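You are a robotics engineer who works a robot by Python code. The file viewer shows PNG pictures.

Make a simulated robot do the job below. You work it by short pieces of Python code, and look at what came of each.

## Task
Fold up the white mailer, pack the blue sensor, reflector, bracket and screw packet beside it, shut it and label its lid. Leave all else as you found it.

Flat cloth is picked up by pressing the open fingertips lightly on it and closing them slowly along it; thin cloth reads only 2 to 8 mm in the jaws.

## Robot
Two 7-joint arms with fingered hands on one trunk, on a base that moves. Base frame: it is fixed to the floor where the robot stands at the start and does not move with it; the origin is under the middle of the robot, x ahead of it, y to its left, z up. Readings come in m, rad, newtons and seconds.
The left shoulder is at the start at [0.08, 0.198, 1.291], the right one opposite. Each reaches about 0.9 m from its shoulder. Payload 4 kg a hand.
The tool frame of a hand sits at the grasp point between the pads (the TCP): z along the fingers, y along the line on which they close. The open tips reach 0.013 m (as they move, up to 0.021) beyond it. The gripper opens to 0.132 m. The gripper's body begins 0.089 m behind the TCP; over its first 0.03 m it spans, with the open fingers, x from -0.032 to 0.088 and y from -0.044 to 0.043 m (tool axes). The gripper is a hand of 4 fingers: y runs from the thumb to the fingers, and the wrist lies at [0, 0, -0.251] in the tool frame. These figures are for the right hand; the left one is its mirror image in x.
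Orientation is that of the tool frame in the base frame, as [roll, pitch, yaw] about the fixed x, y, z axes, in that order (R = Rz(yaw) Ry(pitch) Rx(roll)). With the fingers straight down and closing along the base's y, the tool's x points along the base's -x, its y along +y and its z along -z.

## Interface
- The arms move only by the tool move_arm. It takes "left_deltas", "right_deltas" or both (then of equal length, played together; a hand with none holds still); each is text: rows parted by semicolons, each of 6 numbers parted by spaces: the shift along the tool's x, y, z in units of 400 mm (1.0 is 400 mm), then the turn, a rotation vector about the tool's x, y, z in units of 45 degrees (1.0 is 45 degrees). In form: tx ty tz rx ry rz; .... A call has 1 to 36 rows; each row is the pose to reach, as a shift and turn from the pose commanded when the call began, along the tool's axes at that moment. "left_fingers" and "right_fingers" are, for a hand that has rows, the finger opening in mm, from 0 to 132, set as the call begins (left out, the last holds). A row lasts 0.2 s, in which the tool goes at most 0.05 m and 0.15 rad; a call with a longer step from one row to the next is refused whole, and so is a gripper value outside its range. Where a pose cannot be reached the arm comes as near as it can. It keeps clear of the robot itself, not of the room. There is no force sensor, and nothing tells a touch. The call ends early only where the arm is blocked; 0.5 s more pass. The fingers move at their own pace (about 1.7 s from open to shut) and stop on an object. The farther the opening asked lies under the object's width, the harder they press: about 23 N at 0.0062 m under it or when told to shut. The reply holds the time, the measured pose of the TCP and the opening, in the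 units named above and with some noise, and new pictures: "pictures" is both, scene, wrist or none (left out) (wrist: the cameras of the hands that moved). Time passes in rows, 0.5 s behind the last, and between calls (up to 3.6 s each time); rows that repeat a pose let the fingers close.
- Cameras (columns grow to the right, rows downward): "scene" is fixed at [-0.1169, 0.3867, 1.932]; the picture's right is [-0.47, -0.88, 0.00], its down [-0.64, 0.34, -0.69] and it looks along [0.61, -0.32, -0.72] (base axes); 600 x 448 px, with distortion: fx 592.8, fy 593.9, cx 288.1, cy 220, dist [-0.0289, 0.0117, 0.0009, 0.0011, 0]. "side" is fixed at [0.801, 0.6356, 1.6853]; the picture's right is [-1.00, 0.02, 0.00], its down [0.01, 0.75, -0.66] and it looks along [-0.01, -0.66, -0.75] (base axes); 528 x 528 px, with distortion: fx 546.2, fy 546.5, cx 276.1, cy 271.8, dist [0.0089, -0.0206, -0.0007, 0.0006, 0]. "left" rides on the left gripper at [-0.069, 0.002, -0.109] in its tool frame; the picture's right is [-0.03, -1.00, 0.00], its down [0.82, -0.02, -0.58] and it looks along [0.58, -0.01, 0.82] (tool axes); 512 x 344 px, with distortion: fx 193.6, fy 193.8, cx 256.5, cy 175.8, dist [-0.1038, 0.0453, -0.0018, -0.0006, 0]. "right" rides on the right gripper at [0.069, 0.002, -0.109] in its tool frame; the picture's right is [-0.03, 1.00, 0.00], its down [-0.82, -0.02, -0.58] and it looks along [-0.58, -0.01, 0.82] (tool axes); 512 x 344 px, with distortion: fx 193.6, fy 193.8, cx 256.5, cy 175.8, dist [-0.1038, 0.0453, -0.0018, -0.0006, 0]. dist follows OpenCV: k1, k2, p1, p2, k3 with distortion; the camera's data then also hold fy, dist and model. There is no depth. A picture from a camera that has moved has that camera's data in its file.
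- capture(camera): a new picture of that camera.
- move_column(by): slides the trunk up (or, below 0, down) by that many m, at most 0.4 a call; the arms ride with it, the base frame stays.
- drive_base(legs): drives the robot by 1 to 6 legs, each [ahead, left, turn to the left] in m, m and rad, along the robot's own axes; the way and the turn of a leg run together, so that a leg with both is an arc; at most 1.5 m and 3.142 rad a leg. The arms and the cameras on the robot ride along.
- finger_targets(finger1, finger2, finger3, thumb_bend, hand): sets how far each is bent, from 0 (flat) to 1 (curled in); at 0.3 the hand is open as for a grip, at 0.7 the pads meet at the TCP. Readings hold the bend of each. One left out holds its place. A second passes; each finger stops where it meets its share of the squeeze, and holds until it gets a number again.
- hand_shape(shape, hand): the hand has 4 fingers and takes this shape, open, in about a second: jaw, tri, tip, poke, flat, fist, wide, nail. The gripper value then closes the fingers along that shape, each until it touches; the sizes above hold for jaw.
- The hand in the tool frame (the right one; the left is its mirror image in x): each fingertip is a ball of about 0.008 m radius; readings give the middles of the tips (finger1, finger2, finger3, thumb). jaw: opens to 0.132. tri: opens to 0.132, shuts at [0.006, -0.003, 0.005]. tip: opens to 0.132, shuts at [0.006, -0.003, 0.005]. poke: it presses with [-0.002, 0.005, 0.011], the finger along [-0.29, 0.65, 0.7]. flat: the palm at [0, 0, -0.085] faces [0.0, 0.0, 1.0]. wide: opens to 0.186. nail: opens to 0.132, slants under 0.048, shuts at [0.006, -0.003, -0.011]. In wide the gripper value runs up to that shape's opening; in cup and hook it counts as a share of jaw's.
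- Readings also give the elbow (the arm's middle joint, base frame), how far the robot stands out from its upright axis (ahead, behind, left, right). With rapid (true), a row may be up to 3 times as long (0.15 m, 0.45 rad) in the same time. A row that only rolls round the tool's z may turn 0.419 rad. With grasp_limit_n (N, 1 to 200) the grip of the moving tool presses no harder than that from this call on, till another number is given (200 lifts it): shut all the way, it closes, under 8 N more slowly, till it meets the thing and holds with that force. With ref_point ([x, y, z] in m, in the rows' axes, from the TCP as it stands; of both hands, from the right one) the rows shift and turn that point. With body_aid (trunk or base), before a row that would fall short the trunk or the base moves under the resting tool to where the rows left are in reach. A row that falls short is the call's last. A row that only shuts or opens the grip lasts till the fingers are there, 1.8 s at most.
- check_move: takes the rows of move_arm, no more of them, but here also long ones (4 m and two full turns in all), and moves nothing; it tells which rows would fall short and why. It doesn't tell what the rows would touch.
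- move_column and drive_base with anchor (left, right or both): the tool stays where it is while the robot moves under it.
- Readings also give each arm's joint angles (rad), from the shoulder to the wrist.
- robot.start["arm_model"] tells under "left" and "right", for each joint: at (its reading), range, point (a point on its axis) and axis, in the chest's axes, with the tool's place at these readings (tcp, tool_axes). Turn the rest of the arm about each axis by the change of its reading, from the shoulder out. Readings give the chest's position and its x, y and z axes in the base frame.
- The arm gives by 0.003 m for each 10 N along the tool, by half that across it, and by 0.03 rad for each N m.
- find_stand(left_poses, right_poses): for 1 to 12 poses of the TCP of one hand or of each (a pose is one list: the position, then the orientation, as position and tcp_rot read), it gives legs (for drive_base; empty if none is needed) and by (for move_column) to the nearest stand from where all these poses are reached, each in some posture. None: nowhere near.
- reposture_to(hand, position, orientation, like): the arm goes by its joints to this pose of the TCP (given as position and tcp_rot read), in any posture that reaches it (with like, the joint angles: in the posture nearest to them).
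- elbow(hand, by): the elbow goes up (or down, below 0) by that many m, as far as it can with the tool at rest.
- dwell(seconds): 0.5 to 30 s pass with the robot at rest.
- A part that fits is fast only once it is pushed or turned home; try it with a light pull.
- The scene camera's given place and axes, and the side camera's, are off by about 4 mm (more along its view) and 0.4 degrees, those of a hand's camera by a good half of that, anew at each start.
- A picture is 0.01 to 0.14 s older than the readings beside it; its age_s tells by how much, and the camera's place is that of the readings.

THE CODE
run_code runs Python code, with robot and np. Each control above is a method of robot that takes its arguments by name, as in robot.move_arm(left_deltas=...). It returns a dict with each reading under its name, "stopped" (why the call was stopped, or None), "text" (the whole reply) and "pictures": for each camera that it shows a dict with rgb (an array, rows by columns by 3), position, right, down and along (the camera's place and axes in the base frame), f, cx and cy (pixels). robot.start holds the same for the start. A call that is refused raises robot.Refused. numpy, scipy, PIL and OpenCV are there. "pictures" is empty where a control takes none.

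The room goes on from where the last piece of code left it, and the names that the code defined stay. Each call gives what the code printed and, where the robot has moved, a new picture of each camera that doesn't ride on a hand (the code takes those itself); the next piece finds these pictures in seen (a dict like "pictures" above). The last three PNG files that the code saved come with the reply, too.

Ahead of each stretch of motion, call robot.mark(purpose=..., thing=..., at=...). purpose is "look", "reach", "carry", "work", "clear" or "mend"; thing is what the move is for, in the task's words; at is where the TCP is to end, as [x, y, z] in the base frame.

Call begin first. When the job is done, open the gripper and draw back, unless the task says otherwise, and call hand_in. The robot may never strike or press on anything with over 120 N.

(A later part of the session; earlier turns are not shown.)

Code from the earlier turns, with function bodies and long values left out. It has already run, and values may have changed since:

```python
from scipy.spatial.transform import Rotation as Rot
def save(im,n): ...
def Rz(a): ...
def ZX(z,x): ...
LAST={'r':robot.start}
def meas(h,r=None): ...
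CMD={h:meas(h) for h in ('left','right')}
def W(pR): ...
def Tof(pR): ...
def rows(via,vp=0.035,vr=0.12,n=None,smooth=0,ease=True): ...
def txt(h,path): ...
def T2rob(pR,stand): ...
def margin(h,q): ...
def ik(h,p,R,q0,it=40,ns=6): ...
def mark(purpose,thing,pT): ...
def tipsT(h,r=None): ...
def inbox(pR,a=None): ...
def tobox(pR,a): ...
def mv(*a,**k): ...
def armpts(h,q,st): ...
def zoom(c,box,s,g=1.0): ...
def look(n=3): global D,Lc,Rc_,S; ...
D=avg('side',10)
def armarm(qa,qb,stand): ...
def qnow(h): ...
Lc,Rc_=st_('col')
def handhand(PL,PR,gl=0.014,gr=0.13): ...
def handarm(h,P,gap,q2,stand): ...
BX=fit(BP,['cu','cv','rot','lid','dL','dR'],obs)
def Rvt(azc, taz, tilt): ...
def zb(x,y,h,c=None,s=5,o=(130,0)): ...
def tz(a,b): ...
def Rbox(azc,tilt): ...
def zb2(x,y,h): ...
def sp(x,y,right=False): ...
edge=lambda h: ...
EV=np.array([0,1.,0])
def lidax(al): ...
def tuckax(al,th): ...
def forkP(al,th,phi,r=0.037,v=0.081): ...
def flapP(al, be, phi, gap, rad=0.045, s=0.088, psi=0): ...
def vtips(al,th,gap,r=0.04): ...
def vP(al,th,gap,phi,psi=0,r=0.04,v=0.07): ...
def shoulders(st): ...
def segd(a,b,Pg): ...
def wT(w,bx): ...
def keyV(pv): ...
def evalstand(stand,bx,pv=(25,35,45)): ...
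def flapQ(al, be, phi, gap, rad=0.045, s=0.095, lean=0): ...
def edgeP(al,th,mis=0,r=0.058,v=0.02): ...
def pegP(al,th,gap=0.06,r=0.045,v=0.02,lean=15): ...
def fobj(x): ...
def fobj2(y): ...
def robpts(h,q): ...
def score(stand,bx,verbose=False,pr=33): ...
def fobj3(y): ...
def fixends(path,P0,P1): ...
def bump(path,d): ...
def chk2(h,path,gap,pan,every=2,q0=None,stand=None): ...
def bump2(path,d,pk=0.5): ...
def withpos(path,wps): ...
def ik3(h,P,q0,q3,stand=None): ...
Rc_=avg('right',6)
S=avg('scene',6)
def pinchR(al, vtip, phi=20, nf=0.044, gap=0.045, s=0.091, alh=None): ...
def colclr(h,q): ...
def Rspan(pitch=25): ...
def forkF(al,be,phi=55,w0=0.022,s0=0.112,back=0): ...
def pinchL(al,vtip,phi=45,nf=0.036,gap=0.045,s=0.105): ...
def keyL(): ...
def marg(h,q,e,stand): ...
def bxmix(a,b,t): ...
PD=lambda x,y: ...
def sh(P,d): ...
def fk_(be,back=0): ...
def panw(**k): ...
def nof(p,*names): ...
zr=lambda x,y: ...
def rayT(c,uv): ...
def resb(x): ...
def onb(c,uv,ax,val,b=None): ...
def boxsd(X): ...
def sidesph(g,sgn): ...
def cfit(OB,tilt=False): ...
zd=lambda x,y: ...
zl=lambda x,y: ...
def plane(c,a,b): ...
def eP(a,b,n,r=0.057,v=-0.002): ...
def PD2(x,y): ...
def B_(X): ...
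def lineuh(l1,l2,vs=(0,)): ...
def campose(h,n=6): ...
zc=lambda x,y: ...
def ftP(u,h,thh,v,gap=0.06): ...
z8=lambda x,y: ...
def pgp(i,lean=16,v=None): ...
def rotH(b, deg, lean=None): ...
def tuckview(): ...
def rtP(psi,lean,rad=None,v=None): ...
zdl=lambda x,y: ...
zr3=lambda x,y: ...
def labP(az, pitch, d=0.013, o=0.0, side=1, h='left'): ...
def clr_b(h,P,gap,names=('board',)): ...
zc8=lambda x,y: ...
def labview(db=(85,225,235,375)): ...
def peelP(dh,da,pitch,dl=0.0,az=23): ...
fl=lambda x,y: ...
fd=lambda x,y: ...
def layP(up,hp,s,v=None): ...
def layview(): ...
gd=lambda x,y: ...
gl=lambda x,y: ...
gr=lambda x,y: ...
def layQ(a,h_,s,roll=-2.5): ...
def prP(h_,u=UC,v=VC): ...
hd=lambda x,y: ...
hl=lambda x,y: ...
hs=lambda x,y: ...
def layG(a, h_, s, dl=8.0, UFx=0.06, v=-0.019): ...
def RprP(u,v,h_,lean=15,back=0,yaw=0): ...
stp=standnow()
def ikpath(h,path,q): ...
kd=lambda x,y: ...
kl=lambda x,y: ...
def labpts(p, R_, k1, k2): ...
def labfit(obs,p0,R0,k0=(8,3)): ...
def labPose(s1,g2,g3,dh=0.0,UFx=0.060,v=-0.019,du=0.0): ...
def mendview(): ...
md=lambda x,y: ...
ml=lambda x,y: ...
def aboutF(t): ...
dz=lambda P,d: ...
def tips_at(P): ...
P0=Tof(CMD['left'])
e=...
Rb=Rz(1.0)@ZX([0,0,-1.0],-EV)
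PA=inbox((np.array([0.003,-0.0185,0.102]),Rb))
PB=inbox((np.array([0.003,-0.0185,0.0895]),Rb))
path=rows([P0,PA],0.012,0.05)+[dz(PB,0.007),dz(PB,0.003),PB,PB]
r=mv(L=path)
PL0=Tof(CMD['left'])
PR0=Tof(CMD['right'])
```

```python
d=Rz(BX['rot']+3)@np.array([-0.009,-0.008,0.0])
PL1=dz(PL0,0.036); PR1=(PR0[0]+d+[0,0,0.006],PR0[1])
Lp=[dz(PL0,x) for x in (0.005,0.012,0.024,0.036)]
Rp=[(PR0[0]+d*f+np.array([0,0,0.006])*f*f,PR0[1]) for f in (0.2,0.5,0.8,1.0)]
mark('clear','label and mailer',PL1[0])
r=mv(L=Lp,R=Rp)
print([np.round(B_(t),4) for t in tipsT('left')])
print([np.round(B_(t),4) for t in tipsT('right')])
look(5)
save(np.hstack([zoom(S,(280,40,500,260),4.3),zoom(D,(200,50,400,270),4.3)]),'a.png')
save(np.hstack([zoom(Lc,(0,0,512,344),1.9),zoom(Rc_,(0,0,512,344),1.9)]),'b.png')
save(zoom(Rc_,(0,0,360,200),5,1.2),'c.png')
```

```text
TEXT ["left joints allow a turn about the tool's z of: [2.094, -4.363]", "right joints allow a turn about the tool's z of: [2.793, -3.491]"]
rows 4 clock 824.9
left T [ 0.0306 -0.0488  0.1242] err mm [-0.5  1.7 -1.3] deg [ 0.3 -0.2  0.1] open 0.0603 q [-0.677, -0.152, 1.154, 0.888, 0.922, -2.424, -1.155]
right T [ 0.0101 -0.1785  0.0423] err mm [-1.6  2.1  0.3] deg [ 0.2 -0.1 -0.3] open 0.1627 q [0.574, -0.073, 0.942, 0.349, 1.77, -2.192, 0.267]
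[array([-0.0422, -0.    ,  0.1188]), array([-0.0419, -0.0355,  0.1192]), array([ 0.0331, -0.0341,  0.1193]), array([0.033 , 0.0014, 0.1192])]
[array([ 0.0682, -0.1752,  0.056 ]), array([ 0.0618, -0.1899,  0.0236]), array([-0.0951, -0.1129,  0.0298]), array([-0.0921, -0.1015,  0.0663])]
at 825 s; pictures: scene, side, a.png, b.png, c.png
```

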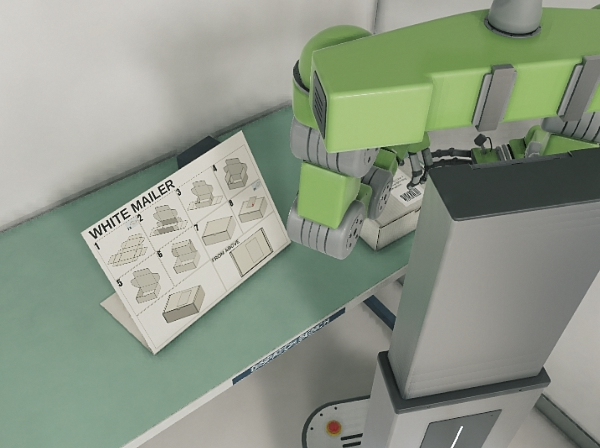

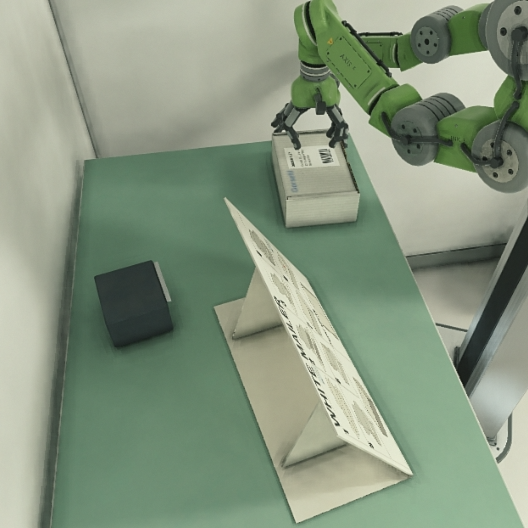

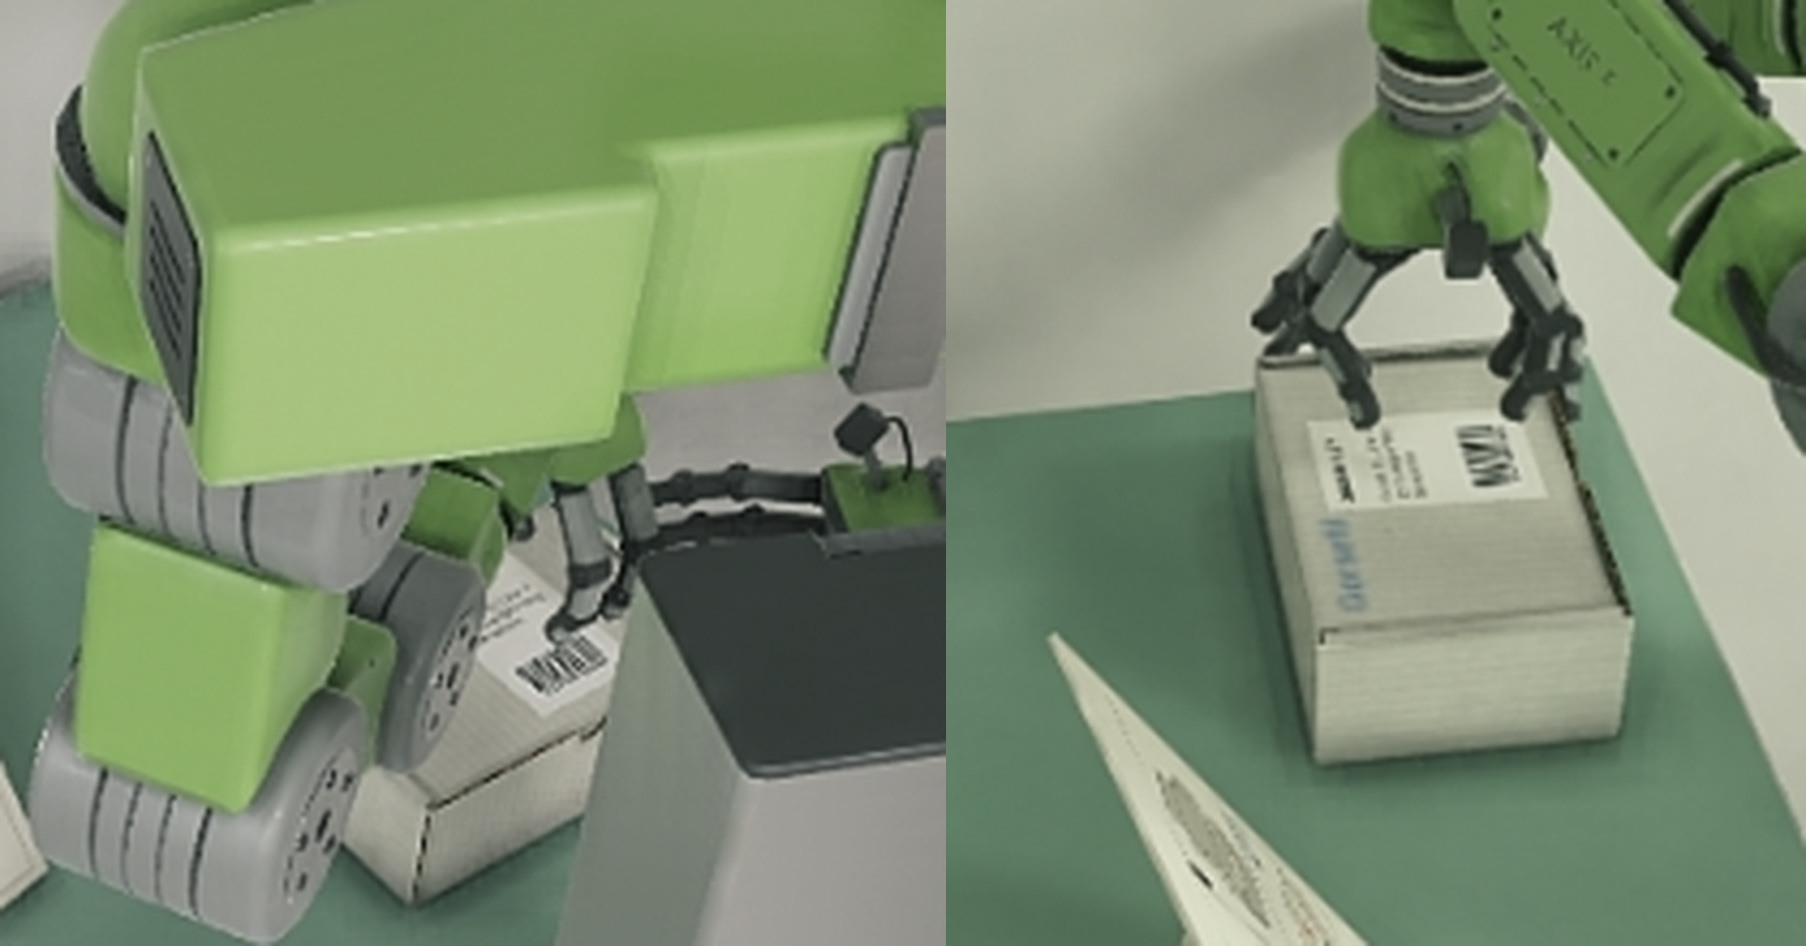

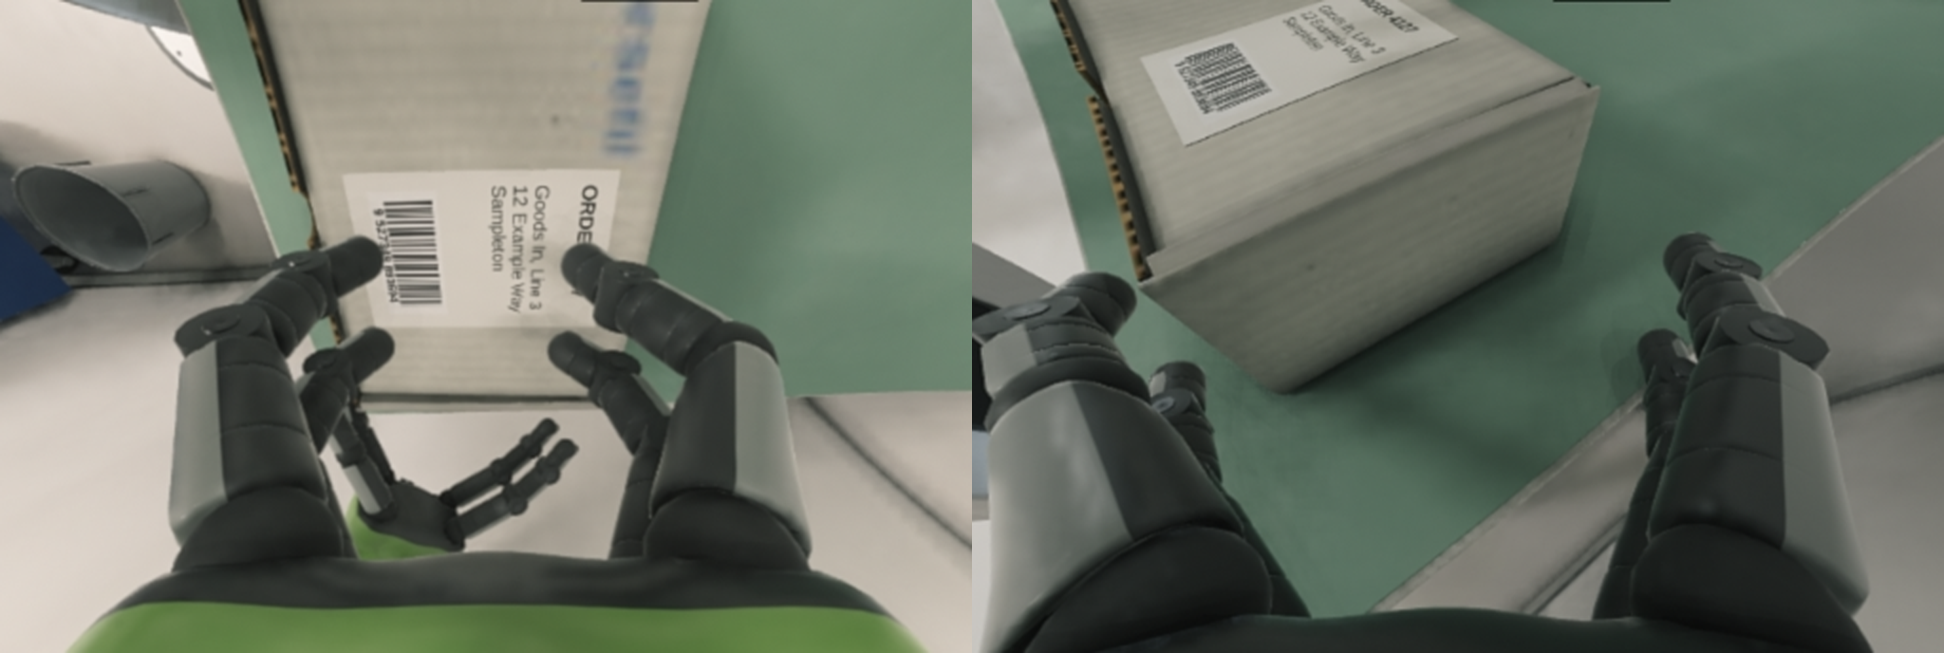

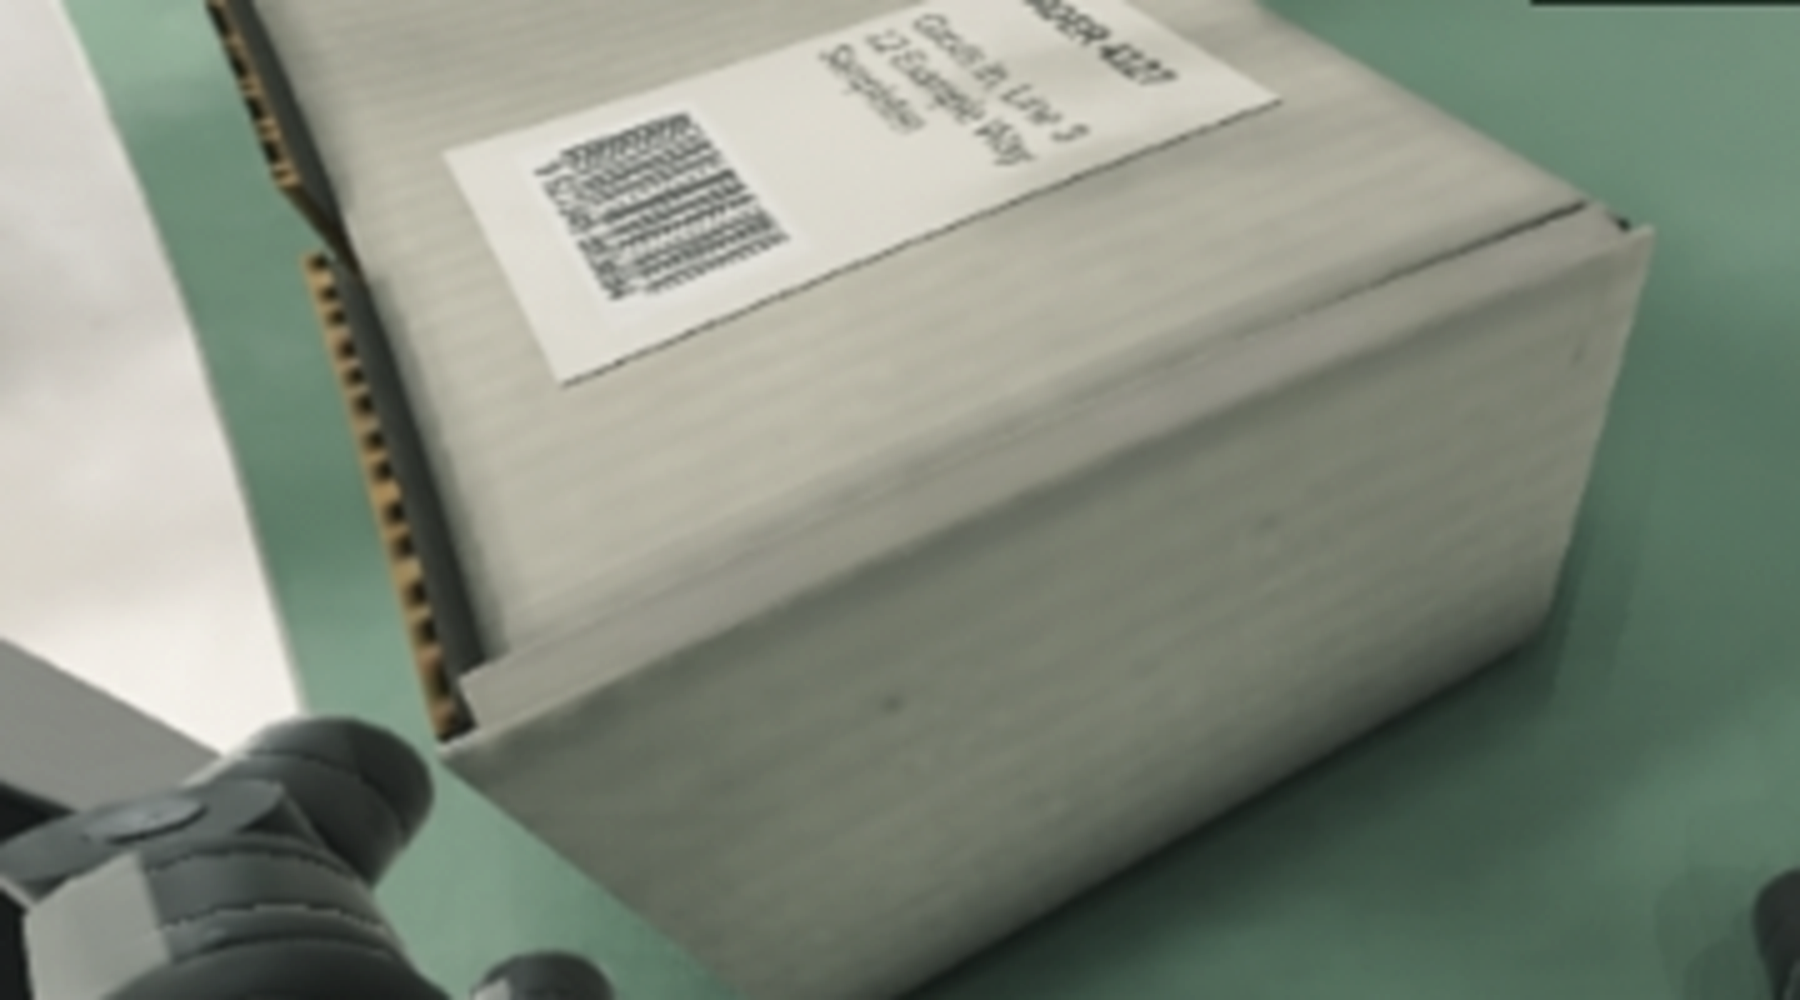

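```python
PL0=Tof(CMD['left']); PR0=Tof(CMD['right'])
z=np.array([0.22,-0.35,-0.91]); z/=np.linalg.norm(z)
ax=np.cross(PL0[1][:,2],z); RL=Rot.from_rotvec(ax/np.linalg.norm(ax)*np.arcsin(np.linalg.norm(ax))).as_matrix()@PL0[1]
PLe=(np.array([0.045,0.0,0.245]),RL)
PRe=(PR0[0]+np.array([0.0,-0.012,0.155]),PR0[1])
Lp=rows([PL0,PLe],0.03,0.09,n=8)
Rp=rows([PR0,(PR0[0]+np.array([-0.002,-0.006,0.05]),PR0[1]),PRe],0.03,0.09,n=8)
ql=qnow('left'); qr=qnow('right')
for a,b in zip(Lp,Rp):
    ql,el=ik('left',*T2rob(a,stp),ql); qr,er=ik('right',*T2rob(b,stp),qr)
    print('L',np.round(a[0],3),marg('left',ql,el,stp)[1],np.round(margin('left',ql),2))
    print('R',np.round(b[0],3),marg('right',qr,er,stp)[1],np.round(margin('right',qr),2),np.round(armpts('right',qr,stp)[5],3))
    print('  ',armarm(ql,qr,stp),handhand(a,b,0.13,0.17),handarm('left',a,0.13,qr,stp),handarm('right',b,0.17,ql,stp))
print(robot.check_move(left_deltas=txt('left',[W(x) for x in Lp]),right_deltas=txt('right',[W(x) for x in Rp]))['text'])
```

```text
L [ 0.032 -0.047  0.135] e0.000 [-0.7, -0.2, 1.2, 1.0, 0.9, -2.4, -1.2] d0.45 col0.17 {} [1.2  0.96 0.5  0.92 1.93 0.43 1.85]
R [ 0.011 -0.182  0.054] e0.000 [0.6, -0.1, 0.9, 0.5, 1.8, -2.3, 0.4] d0.56 col0.17 {'wall': 0.084} [1.29 1.08 0.78 0.45 1.05 0.61 2.64] [-0.125 -0.362  0.164]
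   0.3 0.072 0.223 0.233
L [ 0.034 -0.039  0.154] e0.000 [-0.7, -0.3, 1.2, 1.1, 0.9, -2.5, -1.2] d0.43 col0.17 {} [1.2  0.88 0.46 1.04 1.93 0.41 1.85]
R [ 0.01  -0.185  0.078] e0.000 [0.6, -0.1, 0.9, 0.6, 1.9, -2.3, 0.5] d0.55 col0.17 {'wall': 0.081} [1.29 1.03 0.74 0.53 0.98 0.52 2.51] [-0.126 -0.365  0.188]
   0.307 0.077 0.228 0.245
L [ 0.037 -0.031  0.172] e0.000 [-0.7, -0.3, 1.2, 1.2, 0.9, -2.5, -1.2] d0.40 col0.16 {} [1.21 0.81 0.44 1.17 1.93 0.4  1.85]
R [ 0.01  -0.187  0.102] e0.000 [0.6, -0.2, 1.0, 0.6, 2.0, -2.4, 0.6] d0.53 col0.16 {'wall': 0.079} [1.28 1.   0.69 0.58 0.91 0.45 2.4 ] [-0.126 -0.367  0.213]
   0.311 0.082 0.234 0.258
L [ 0.039 -0.023  0.191] e0.000 [-0.6, -0.4, 1.2, 1.3, 0.9, -2.5, -1.2] d0.37 col0.16 {} [1.22 0.75 0.43 1.24 1.93 0.39 1.84]
R [ 0.01  -0.189  0.127] e0.000 [0.6, -0.2, 1.0, 0.7, 2.0, -2.5, 0.7] d0.52 col0.16 {'wall': 0.077} [1.28 0.97 0.63 0.62 0.84 0.39 2.29] [-0.126 -0.369  0.237]
   0.314 0.087 0.239 0.267
L [ 0.041 -0.015  0.21 ] e0.000 [-0.6, -0.5, 1.2, 1.4, 0.9, -2.5, -1.2] d0.35 col0.16 {} [1.23 0.7  0.44 1.12 1.94 0.39 1.83]
R [ 0.011 -0.19   0.151] e0.000 [0.6, -0.2, 1.1, 0.7, 2.1, -2.5, 0.8] d0.51 col0.15 {'wall': 0.076} [1.28 0.94 0.56 0.64 0.77 0.33 2.19] [-0.125 -0.37   0.261]
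   0.318 0.094 0.244 0.269
L [ 0.043 -0.007  0.228] e0.000 [-0.6, -0.5, 1.2, 1.6, 0.9, -2.5, -1.2] d0.32 col0.16 {} [1.24 0.66 0.44 1.01 1.94 0.39 1.81]
R [ 0.011 -0.191  0.175] e0.000 [0.6, -0.2, 1.2, 0.7, 2.2, -2.6, 0.9] d0.50 col0.15 {'wall': 0.074} [1.28 0.92 0.49 0.64 0.71 0.27 2.1 ] [-0.125 -0.371  0.285]
   0.321 0.101 0.249 0.272
L [ 0.044 -0.002  0.239] e0.000 [-0.6, -0.5, 1.2, 1.6, 0.9, -2.5, -1.2] d0.31 col0.16 {} [1.25 0.64 0.45 0.94 1.94 0.39 1.8 ]
R [ 0.012 -0.192  0.19 ] e0.000 [0.6, -0.2, 1.2, 0.7, 2.2, -2.6, 1.0] d0.49 col0.15 {'wall': 0.074} [1.28 0.91 0.44 0.64 0.68 0.24 2.05] [-0.125 -0.372  0.3  ]
   0.323 0.105 0.252 0.275
L [ 0.045 -0.     0.245] e0.000 [-0.6, -0.5, 1.2, 1.7, 0.9, -2.5, -1.2] d0.30 col0.16 {} [1.25 0.63 0.46 0.9  1.94 0.39 1.8 ]
R [ 0.012 -0.193  0.197] e0.000 [0.6, -0.3, 1.2, 0.7, 2.2, -2.6, 1.0] d0.49 col0.15 {'wall': 0.073} [1.28 0.9  0.42 0.63 0.66 0.23 2.02] [-0.125 -0.373  0.307]
   0.324 0.107 0.254 0.276
every row is in reach
left fingertips at the last pose, as now bent (base frame): [[0.67, -0.302, 1.074], [0.671, -0.336, 1.087], [0.743, -0.327, 1.106], [0.742, -0.293, 1.094]]
right fingertips at the last pose, as now bent (base frame): [[0.787, -0.53, 1.065], [0.78, -0.545, 1.033], [0.619, -0.479, 1.039], [0.621, -0.467, 1.073]]
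at 825 s; pictures: scene, side
```

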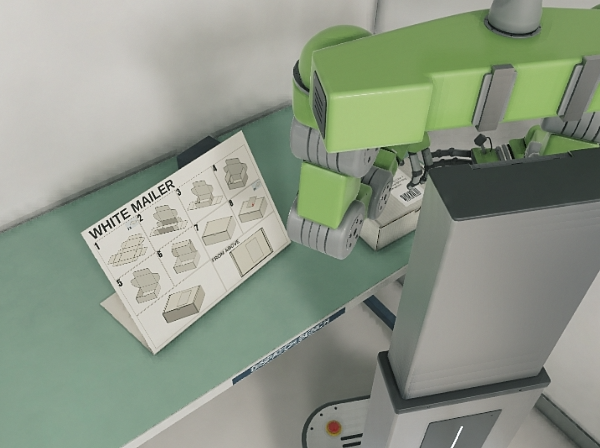

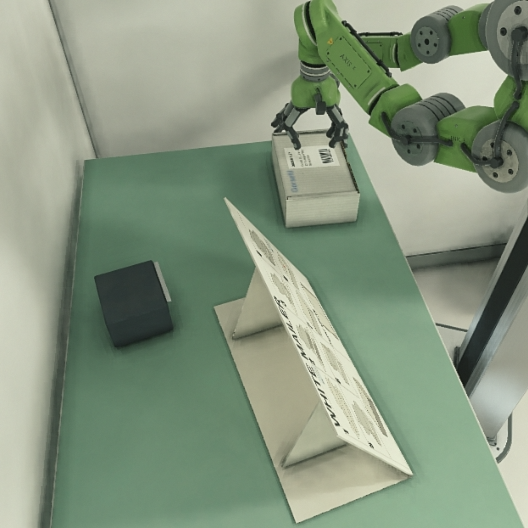

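```python
z=np.array([0.10,-0.16,-0.98]); z/=np.linalg.norm(z)
ax=np.cross(PL0[1][:,2],z); RL=Rot.from_rotvec(ax/np.linalg.norm(ax)*np.arcsin(np.linalg.norm(ax))).as_matrix()@PL0[1]
PLe=(np.array([0.055,0.0,0.235]),RL)
zr=PR0[1][:,2]; hz=zr[:2]/np.linalg.norm(zr[:2])
def Rp_(p):
    z=np.r_[hz*np.cos(np.radians(p)),-np.sin(np.radians(p))]; ax=np.cross(zr,z)
    return Rot.from_rotvec(ax/np.linalg.norm(ax)*np.arcsin(np.linalg.norm(ax))).as_matrix()@PR0[1]
PRm=(PR0[0]+np.array([-0.003,-0.008,0.05]),Rp_(31))
PRe=(PR0[0]+np.array([0.0,-0.022,0.155]),Rp_(43))
Lp=rows([PL0,PLe],0.03,0.09,n=8)
Rp=rows([PR0,PRm,PRe],0.03,0.09,n=8)
ql=qnow('left'); qr=qnow('right')
Pm=Tof(meas('right')); ttr=[Pm[1].T@(t-Pm[0]) for t in tipsT('right')]
for a,b in zip(Lp,Rp):
    ql,el=ik('left',*T2rob(a,stp),ql); qr,er=ik('right',*T2rob(b,stp),qr)
    print('L',np.round(a[0],3),marg('left',ql,el,stp)[1],np.round(margin('left',ql),2))
    print('R',np.round(b[0],3),marg('right',qr,er,stp)[1],np.round(margin('right',qr),2),np.round(armpts('right',qr,stp)[5],3))
    print('  ',armarm(ql,qr,stp),handhand(a,b,0.13,0.17),handarm('left',a,0.13,qr,stp),handarm('right',b,0.17,ql,stp),[np.round(B_(b[0]+b[1]@t),3).tolist() for t in ttr[2:]])
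print(robot.check_move(left_deltas=txt('left',[W(x) for x in Lp]),right_deltas=txt('right',[W(x) for x in Rp]))['text'])
```

```text
L [ 0.033 -0.047  0.134] e0.000 [-0.7, -0.2, 1.2, 0.9, 0.9, -2.4, -1.1] d0.46 col0.17 {} [1.2  0.98 0.49 0.89 1.92 0.41 1.86]
R [ 0.011 -0.183  0.054] e0.000 [0.6, -0.1, 0.9, 0.5, 1.8, -2.2, 0.4] d0.56 col0.17 {'wall': 0.085} [1.3  1.06 0.76 0.46 1.07 0.62 2.63] [-0.124 -0.361  0.169]
   0.3 0.072 0.224 0.228 [[-0.094, -0.117, 0.042], [-0.091, -0.105, 0.078]]
L [ 0.037 -0.039  0.151] e0.000 [-0.7, -0.2, 1.2, 1.0, 1.0, -2.5, -1.1] d0.44 col0.17 {} [1.21 0.93 0.44 0.94 1.89 0.37 1.87]
R [ 0.01  -0.186  0.078] e0.000 [0.6, -0.2, 1.0, 0.6, 1.8, -2.3, 0.5] d0.54 col0.16 {'wall': 0.085} [1.3  1.   0.69 0.56 1.04 0.54 2.5 ] [-0.122 -0.361  0.202]
   0.308 0.078 0.229 0.232 [[-0.095, -0.122, 0.067], [-0.091, -0.108, 0.102]]
L [ 0.04  -0.031  0.168] e0.000 [-0.6, -0.3, 1.3, 1.0, 1.0, -2.5, -1.1] d0.42 col0.17 {} [1.23 0.87 0.39 0.99 1.86 0.33 1.89]
R [ 0.009 -0.19   0.102] e0.000 [0.6, -0.2, 1.0, 0.7, 1.9, -2.4, 0.6] d0.52 col0.15 {'wall': 0.087} [1.31 0.95 0.63 0.64 1.01 0.48 2.38] [-0.119 -0.36   0.236]
   0.314 0.084 0.234 0.237 [[-0.096, -0.126, 0.092], [-0.091, -0.111, 0.127]]
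L [ 0.044 -0.023  0.185] e0.000 [-0.6, -0.3, 1.3, 1.1, 1.0, -2.6, -1.1] d0.41 col0.16 {} [1.24 0.82 0.33 1.03 1.83 0.29 1.9 ]
R [ 0.01  -0.193  0.127] e0.000 [0.5, -0.2, 1.1, 0.7, 1.9, -2.4, 0.7] d0.50 col0.15 {'wall': 0.089} [1.32 0.91 0.56 0.7  0.98 0.41 2.26] [-0.115 -0.357  0.271]
   0.319 0.091 0.238 0.24 [[-0.095, -0.13, 0.117], [-0.089, -0.113, 0.151]]
L [ 0.048 -0.015  0.202] e0.000 [-0.6, -0.4, 1.4, 1.1, 1.1, -2.6, -1.1] d0.39 col0.16 {} [1.26 0.77 0.28 1.07 1.81 0.26 1.91]
R [ 0.01  -0.196  0.151] e0.000 [0.5, -0.3, 1.2, 0.8, 1.9, -2.5, 0.9] d0.48 col0.14 {'wall': 0.092} [1.33 0.89 0.48 0.74 0.96 0.35 2.15] [-0.11  -0.355  0.305]
   0.323 0.099 0.243 0.245 [[-0.094, -0.133, 0.142], [-0.087, -0.115, 0.175]]
L [ 0.052 -0.007  0.22 ] e0.000 [-0.6, -0.4, 1.4, 1.1, 1.1, -2.6, -1.1] d0.37 col0.16 {} [1.28 0.73 0.23 1.11 1.78 0.22 1.93]
R [ 0.011 -0.2    0.175] e0.000 [0.5, -0.3, 1.3, 0.8, 1.9, -2.6, 1.0] d0.47 col0.14 {'wall': 0.095} [1.35 0.86 0.4  0.75 0.93 0.28 2.04] [-0.104 -0.352  0.338]
   0.328 0.108 0.248 0.251 [[-0.093, -0.137, 0.167], [-0.086, -0.117, 0.2]]
L [ 0.054 -0.002  0.23 ] e0.000 [-0.6, -0.5, 1.5, 1.2, 1.1, -2.7, -1.1] d0.37 col0.16 {} [1.29 0.7  0.2  1.13 1.76 0.2  1.93]
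R [ 0.011 -0.202  0.19 ] e0.000 [0.5, -0.3, 1.3, 0.8, 1.9, -2.6, 1.0] d0.46 col0.14 {'wall': 0.097} [1.36 0.86 0.34 0.74 0.92 0.24 1.98] [-0.101 -0.35   0.358]
   0.33 0.114 0.251 0.254 [[-0.093, -0.139, 0.182], [-0.085, -0.119, 0.214]]
L [ 0.055 -0.     0.235] e0.000 [-0.6, -0.5, 1.5, 1.2, 1.1, -2.7, -1.1] d0.36 col0.16 {} [1.29 0.69 0.18 1.15 1.75 0.19 1.94]
R [ 0.012 -0.203  0.197] e0.000 [0.5, -0.3, 1.3, 0.8, 1.9, -2.6, 1.0] d0.45 col0.14 {'wall': 0.098} [1.36 0.85 0.31 0.74 0.92 0.23 1.96] [-0.099 -0.349  0.368]
   0.332 0.117 0.253 0.256 [[-0.092, -0.14, 0.19], [-0.084, -0.119, 0.221]]
every row is in reach
left fingertips at the last pose, as now bent (base frame): [[0.677, -0.297, 1.073], [0.68, -0.332, 1.079], [0.754, -0.326, 1.088], [0.751, -0.29, 1.083]]
right fingertips at the last pose, as now bent (base frame): [[0.79, -0.537, 1.061], [0.78, -0.559, 1.034], [0.619, -0.491, 1.044], [0.626, -0.471, 1.074]]
at 825 s; pictures: scene, side
```

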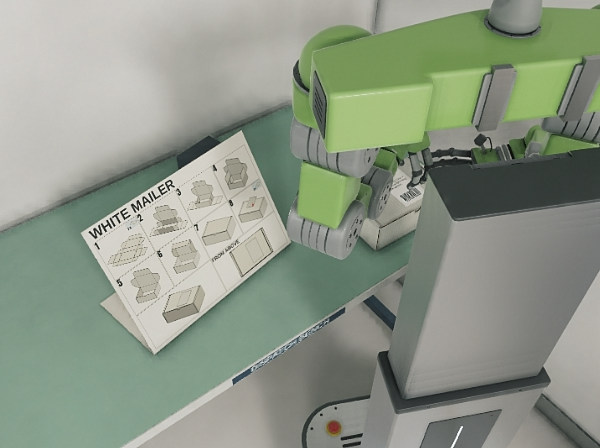

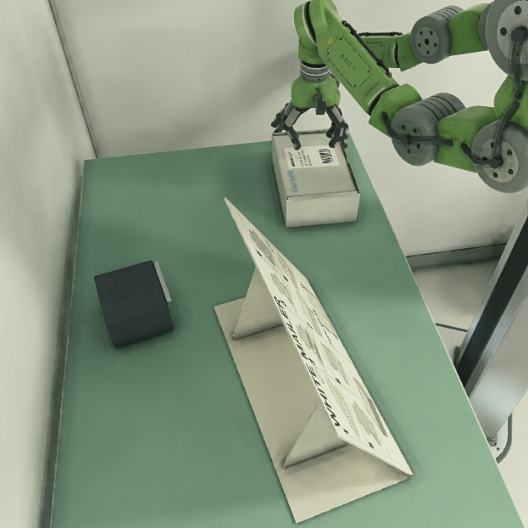

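```python
mark('clear','mailer',PLe[0])
r=mv(L=Lp,R=Rp,lf=132)
print(r['left_shape'],r['left_opening'],r['right_opening'])
print([np.round(B_(t),3) for t in tipsT('left')])
print([np.round(B_(t),3) for t in tipsT('right')])
look(6)
save(np.hstack([zoom(S,(280,40,500,260),4.3),zoom(D,(230,90,400,260),5.565)[:946]]),'a.png')
save(np.hstack([zoom(Lc,(0,0,512,344),1.9),zoom(Rc_,(0,0,512,344),1.9)]),'b.png')
```

```text
TEXT ["left joints allow a turn about the tool's z of: [2.094, -4.189]", "right joints allow a turn about the tool's z of: [2.269, -4.363]"]
rows 8 clock 826.9
left T [0.0546 0.0003 0.2341] err mm [-0.4  0.3 -0.9] deg [ 0.1 -0.1 -0.1] open 0.1321 q [-0.579, -0.503, 1.546, 1.124, 1.058, -2.609, -1.115]
right T [ 0.0115 -0.2031  0.1987] err mm [-0.2 -0.6  1.7] deg [ 0.1 -0.1 -0. ] open 0.1627 q [0.508, -0.365, 1.644, 0.414, 1.766, -2.454, 0.798]
jaw 0.1321 0.1627
[array([-0.053,  0.05 ,  0.219]), array([-0.053,  0.014,  0.223]), array([0.094, 0.018, 0.24 ]), array([0.094, 0.054, 0.235])]
[array([ 0.074, -0.196,  0.208]), array([ 0.064, -0.219,  0.182]), array([-0.092, -0.14 ,  0.191]), array([-0.084, -0.12 ,  0.223])]
at 827 s; pictures: scene, side, a.png, b.png
```

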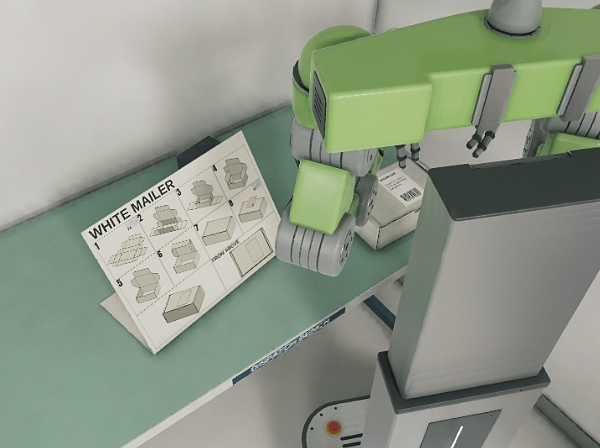

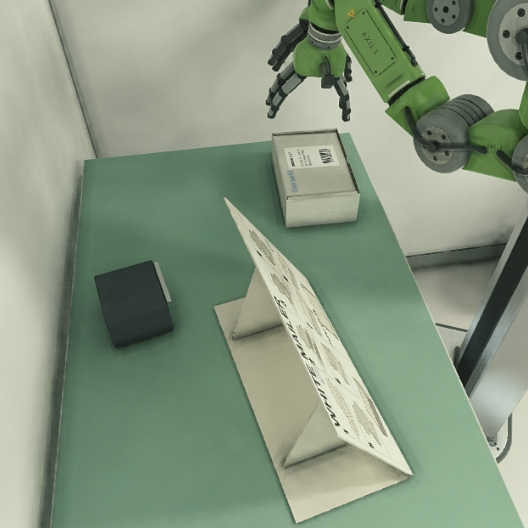

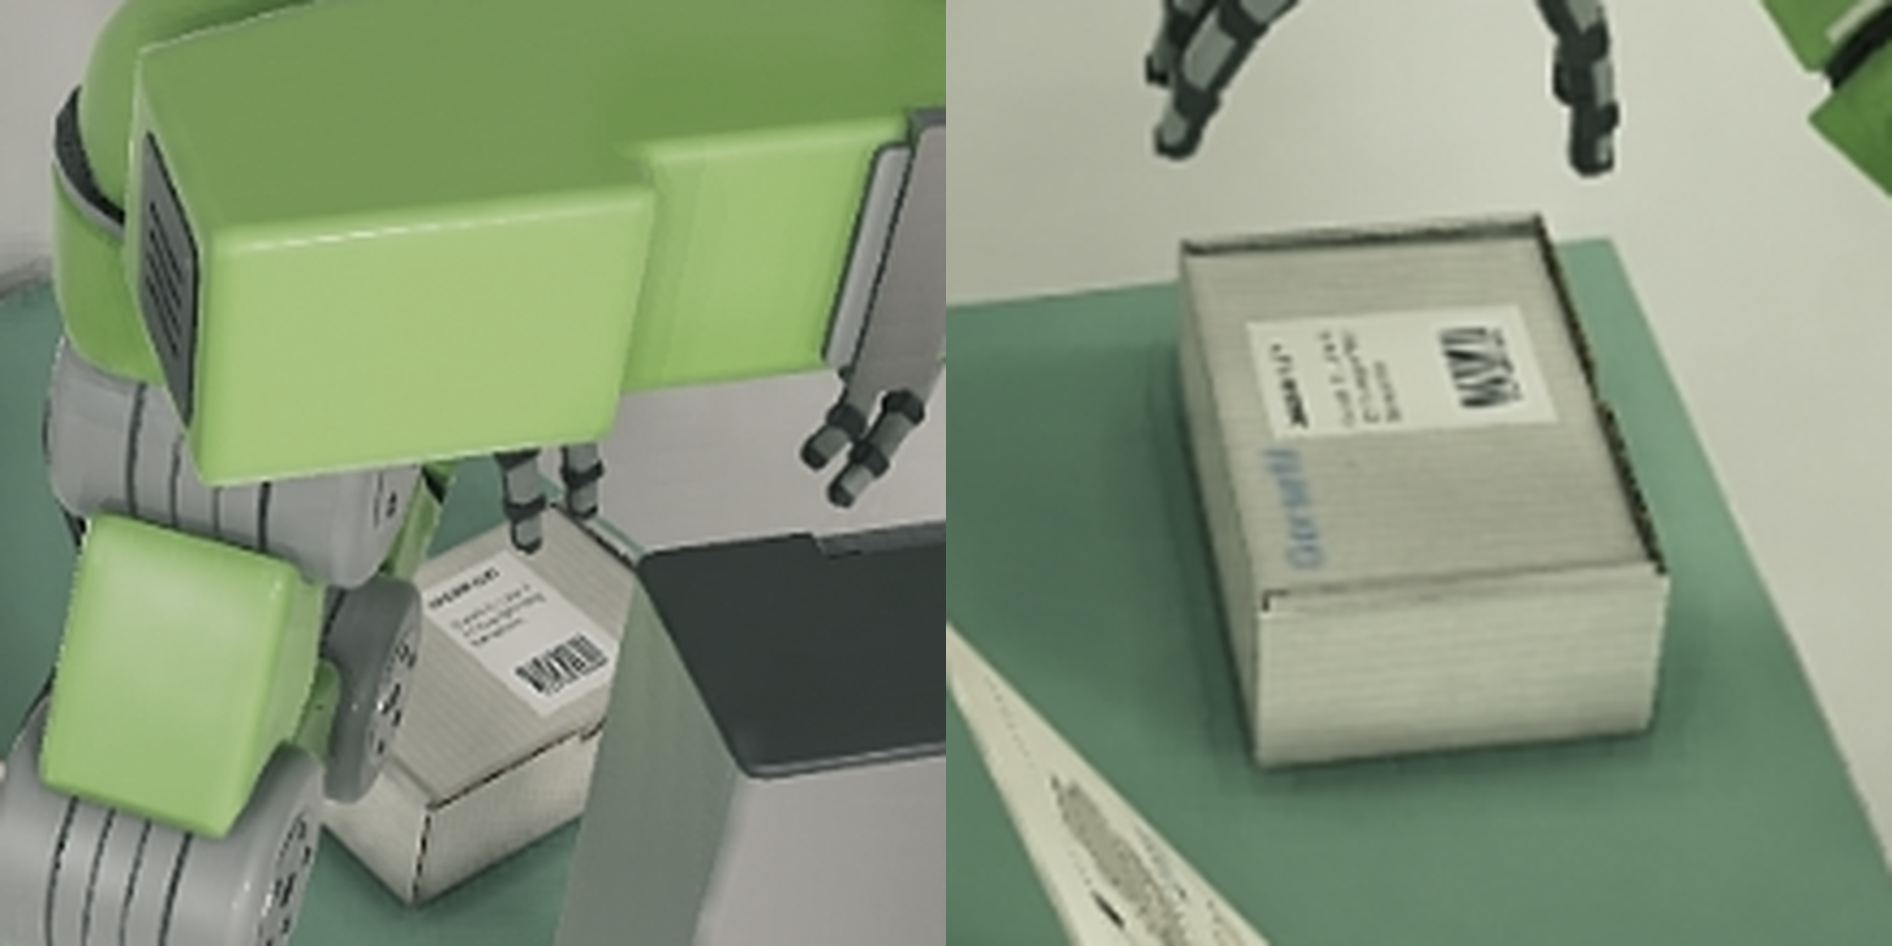

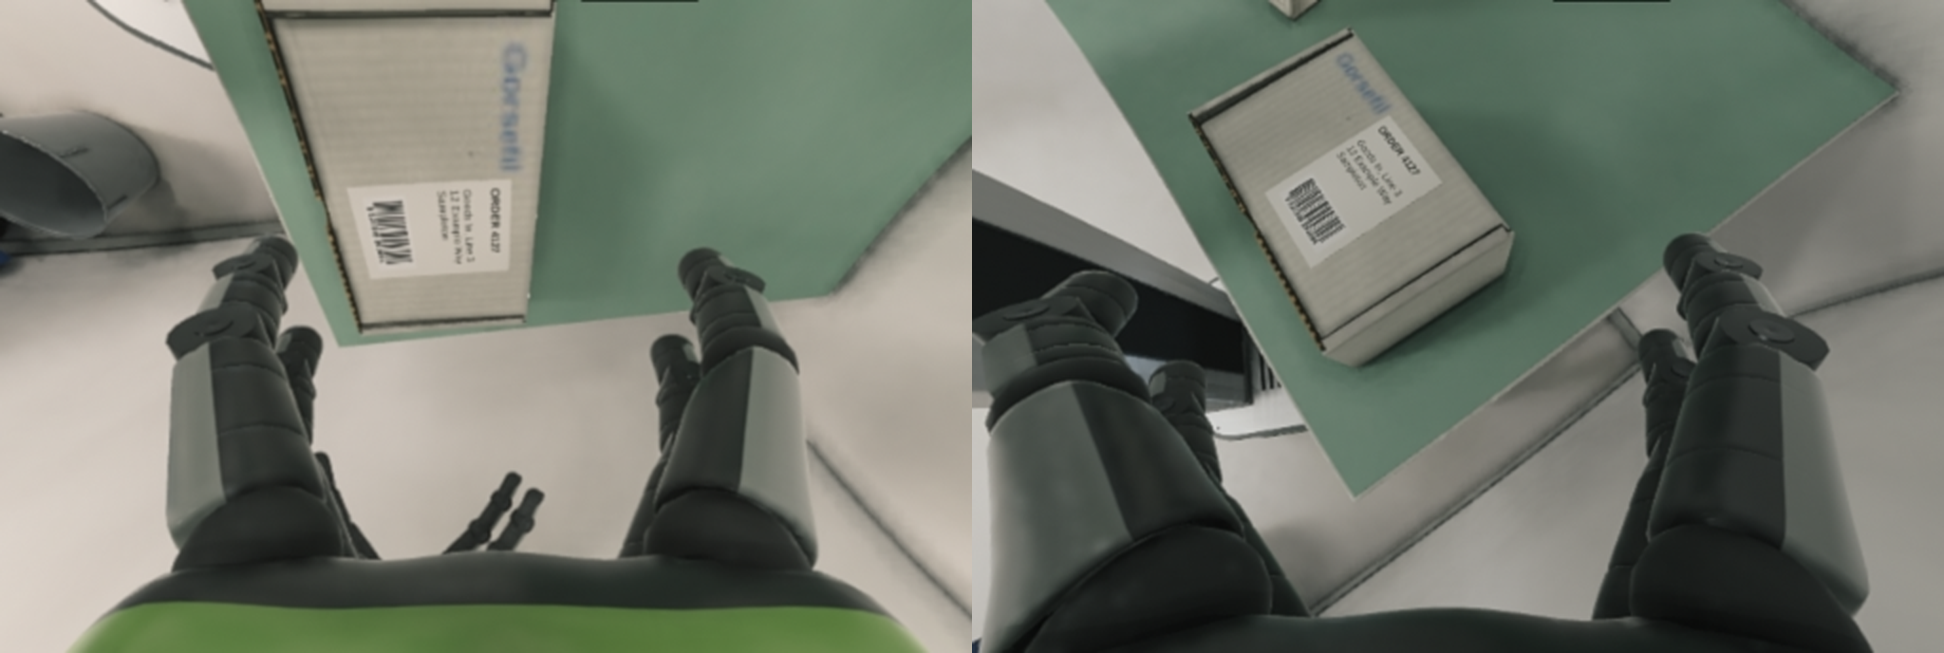

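```python
s0=robot.start['pictures']
A=np.hstack([s0['side']['rgb'],np.clip(D['rgb'],0,255).astype(np.uint8),(0.5*s0['side']['rgb']+0.5*D['rgb']).astype(np.uint8)])
B=np.hstack([s0['scene']['rgb'],np.clip(S['rgb'],0,255).astype(np.uint8),(0.5*s0['scene']['rgb']+0.5*S['rgb']).astype(np.uint8)])
save(A,'a.png'); save(B,'b.png')
save(zoom(s0['scene'],(70,120,300,360),5),'c.png')
```

```text
at 827 s; pictures: a.png, b.png, c.png
```

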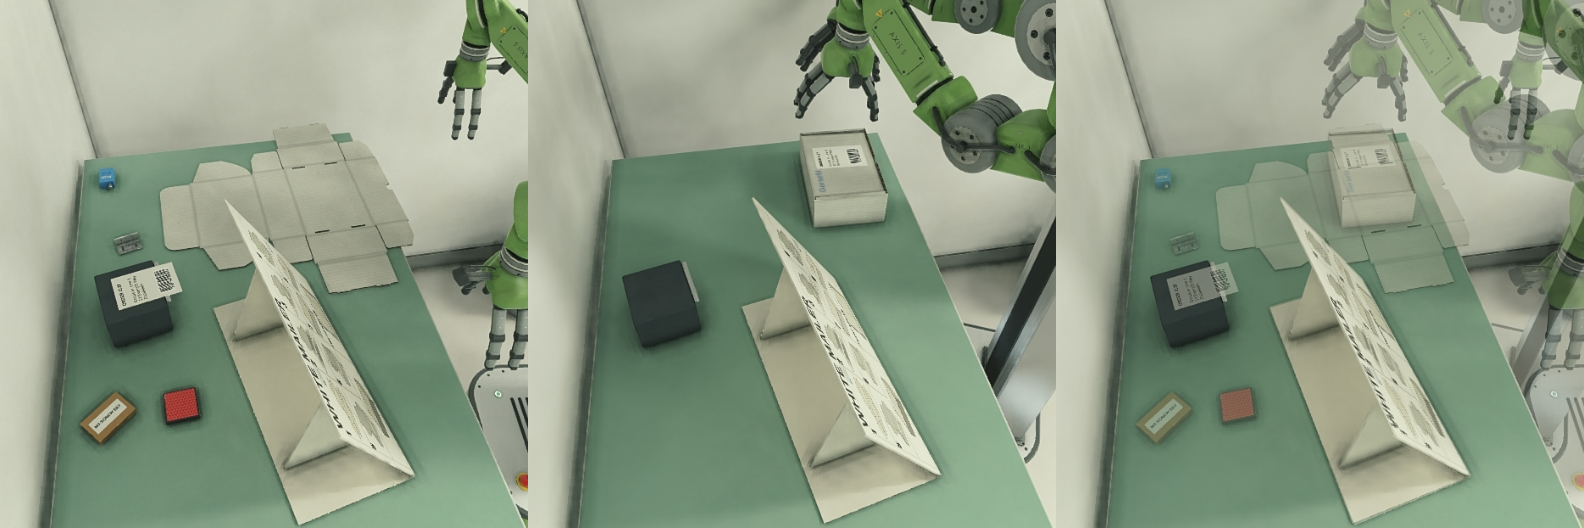

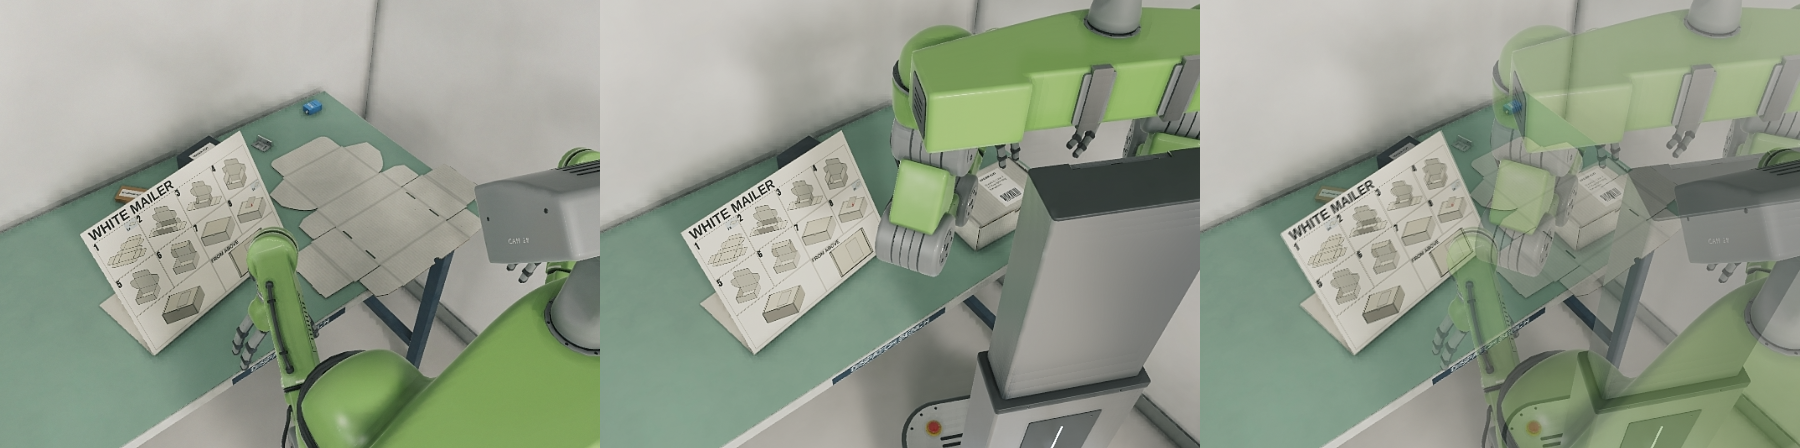

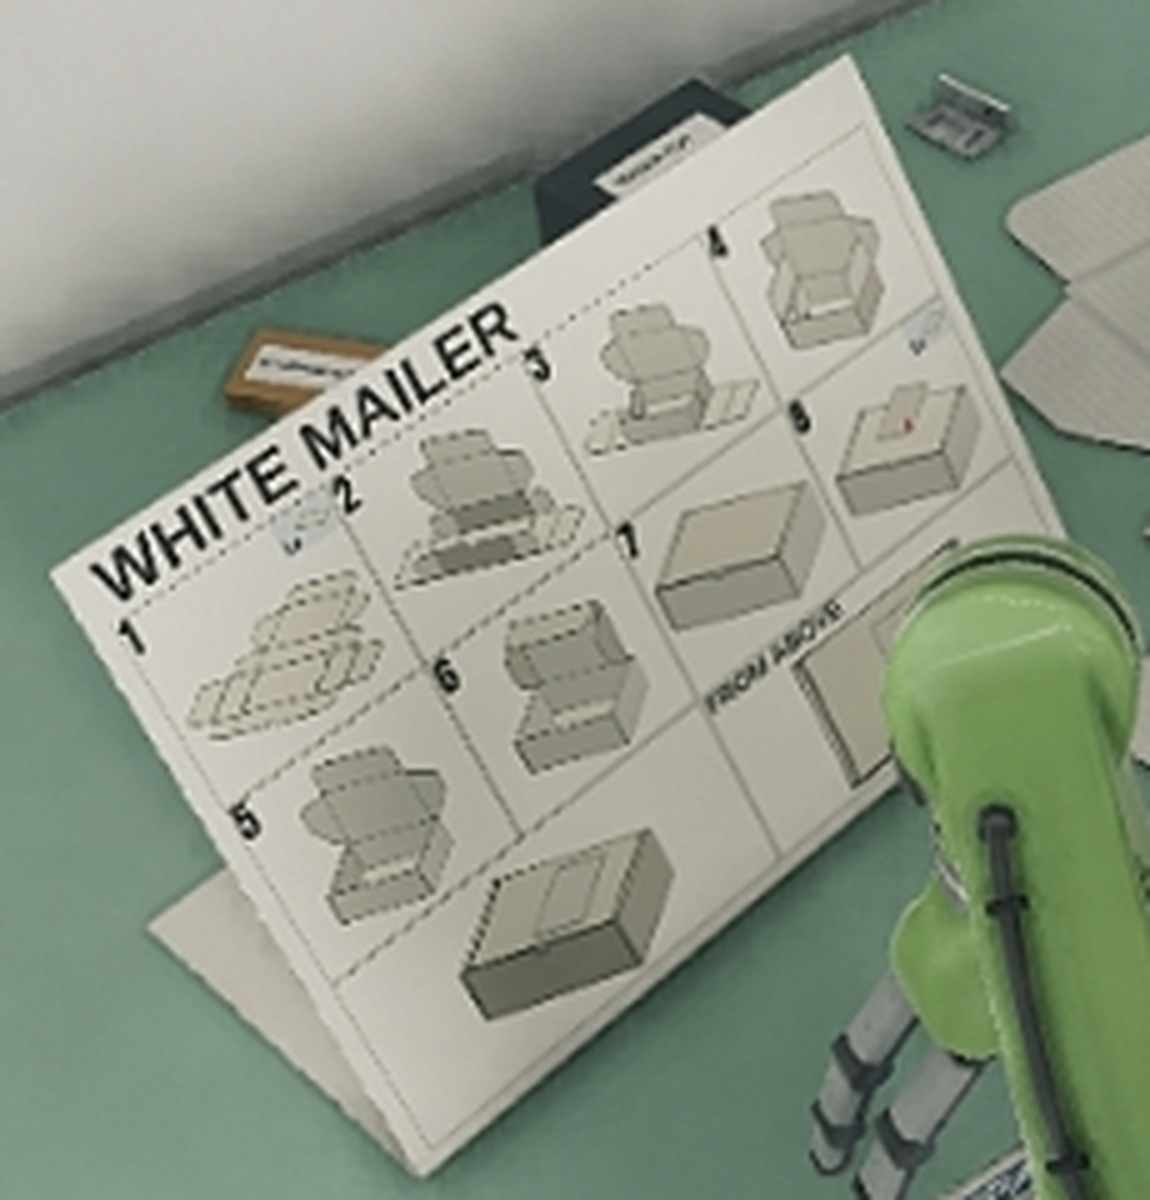

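Request:
hand_in()

```text
Handed in.
```

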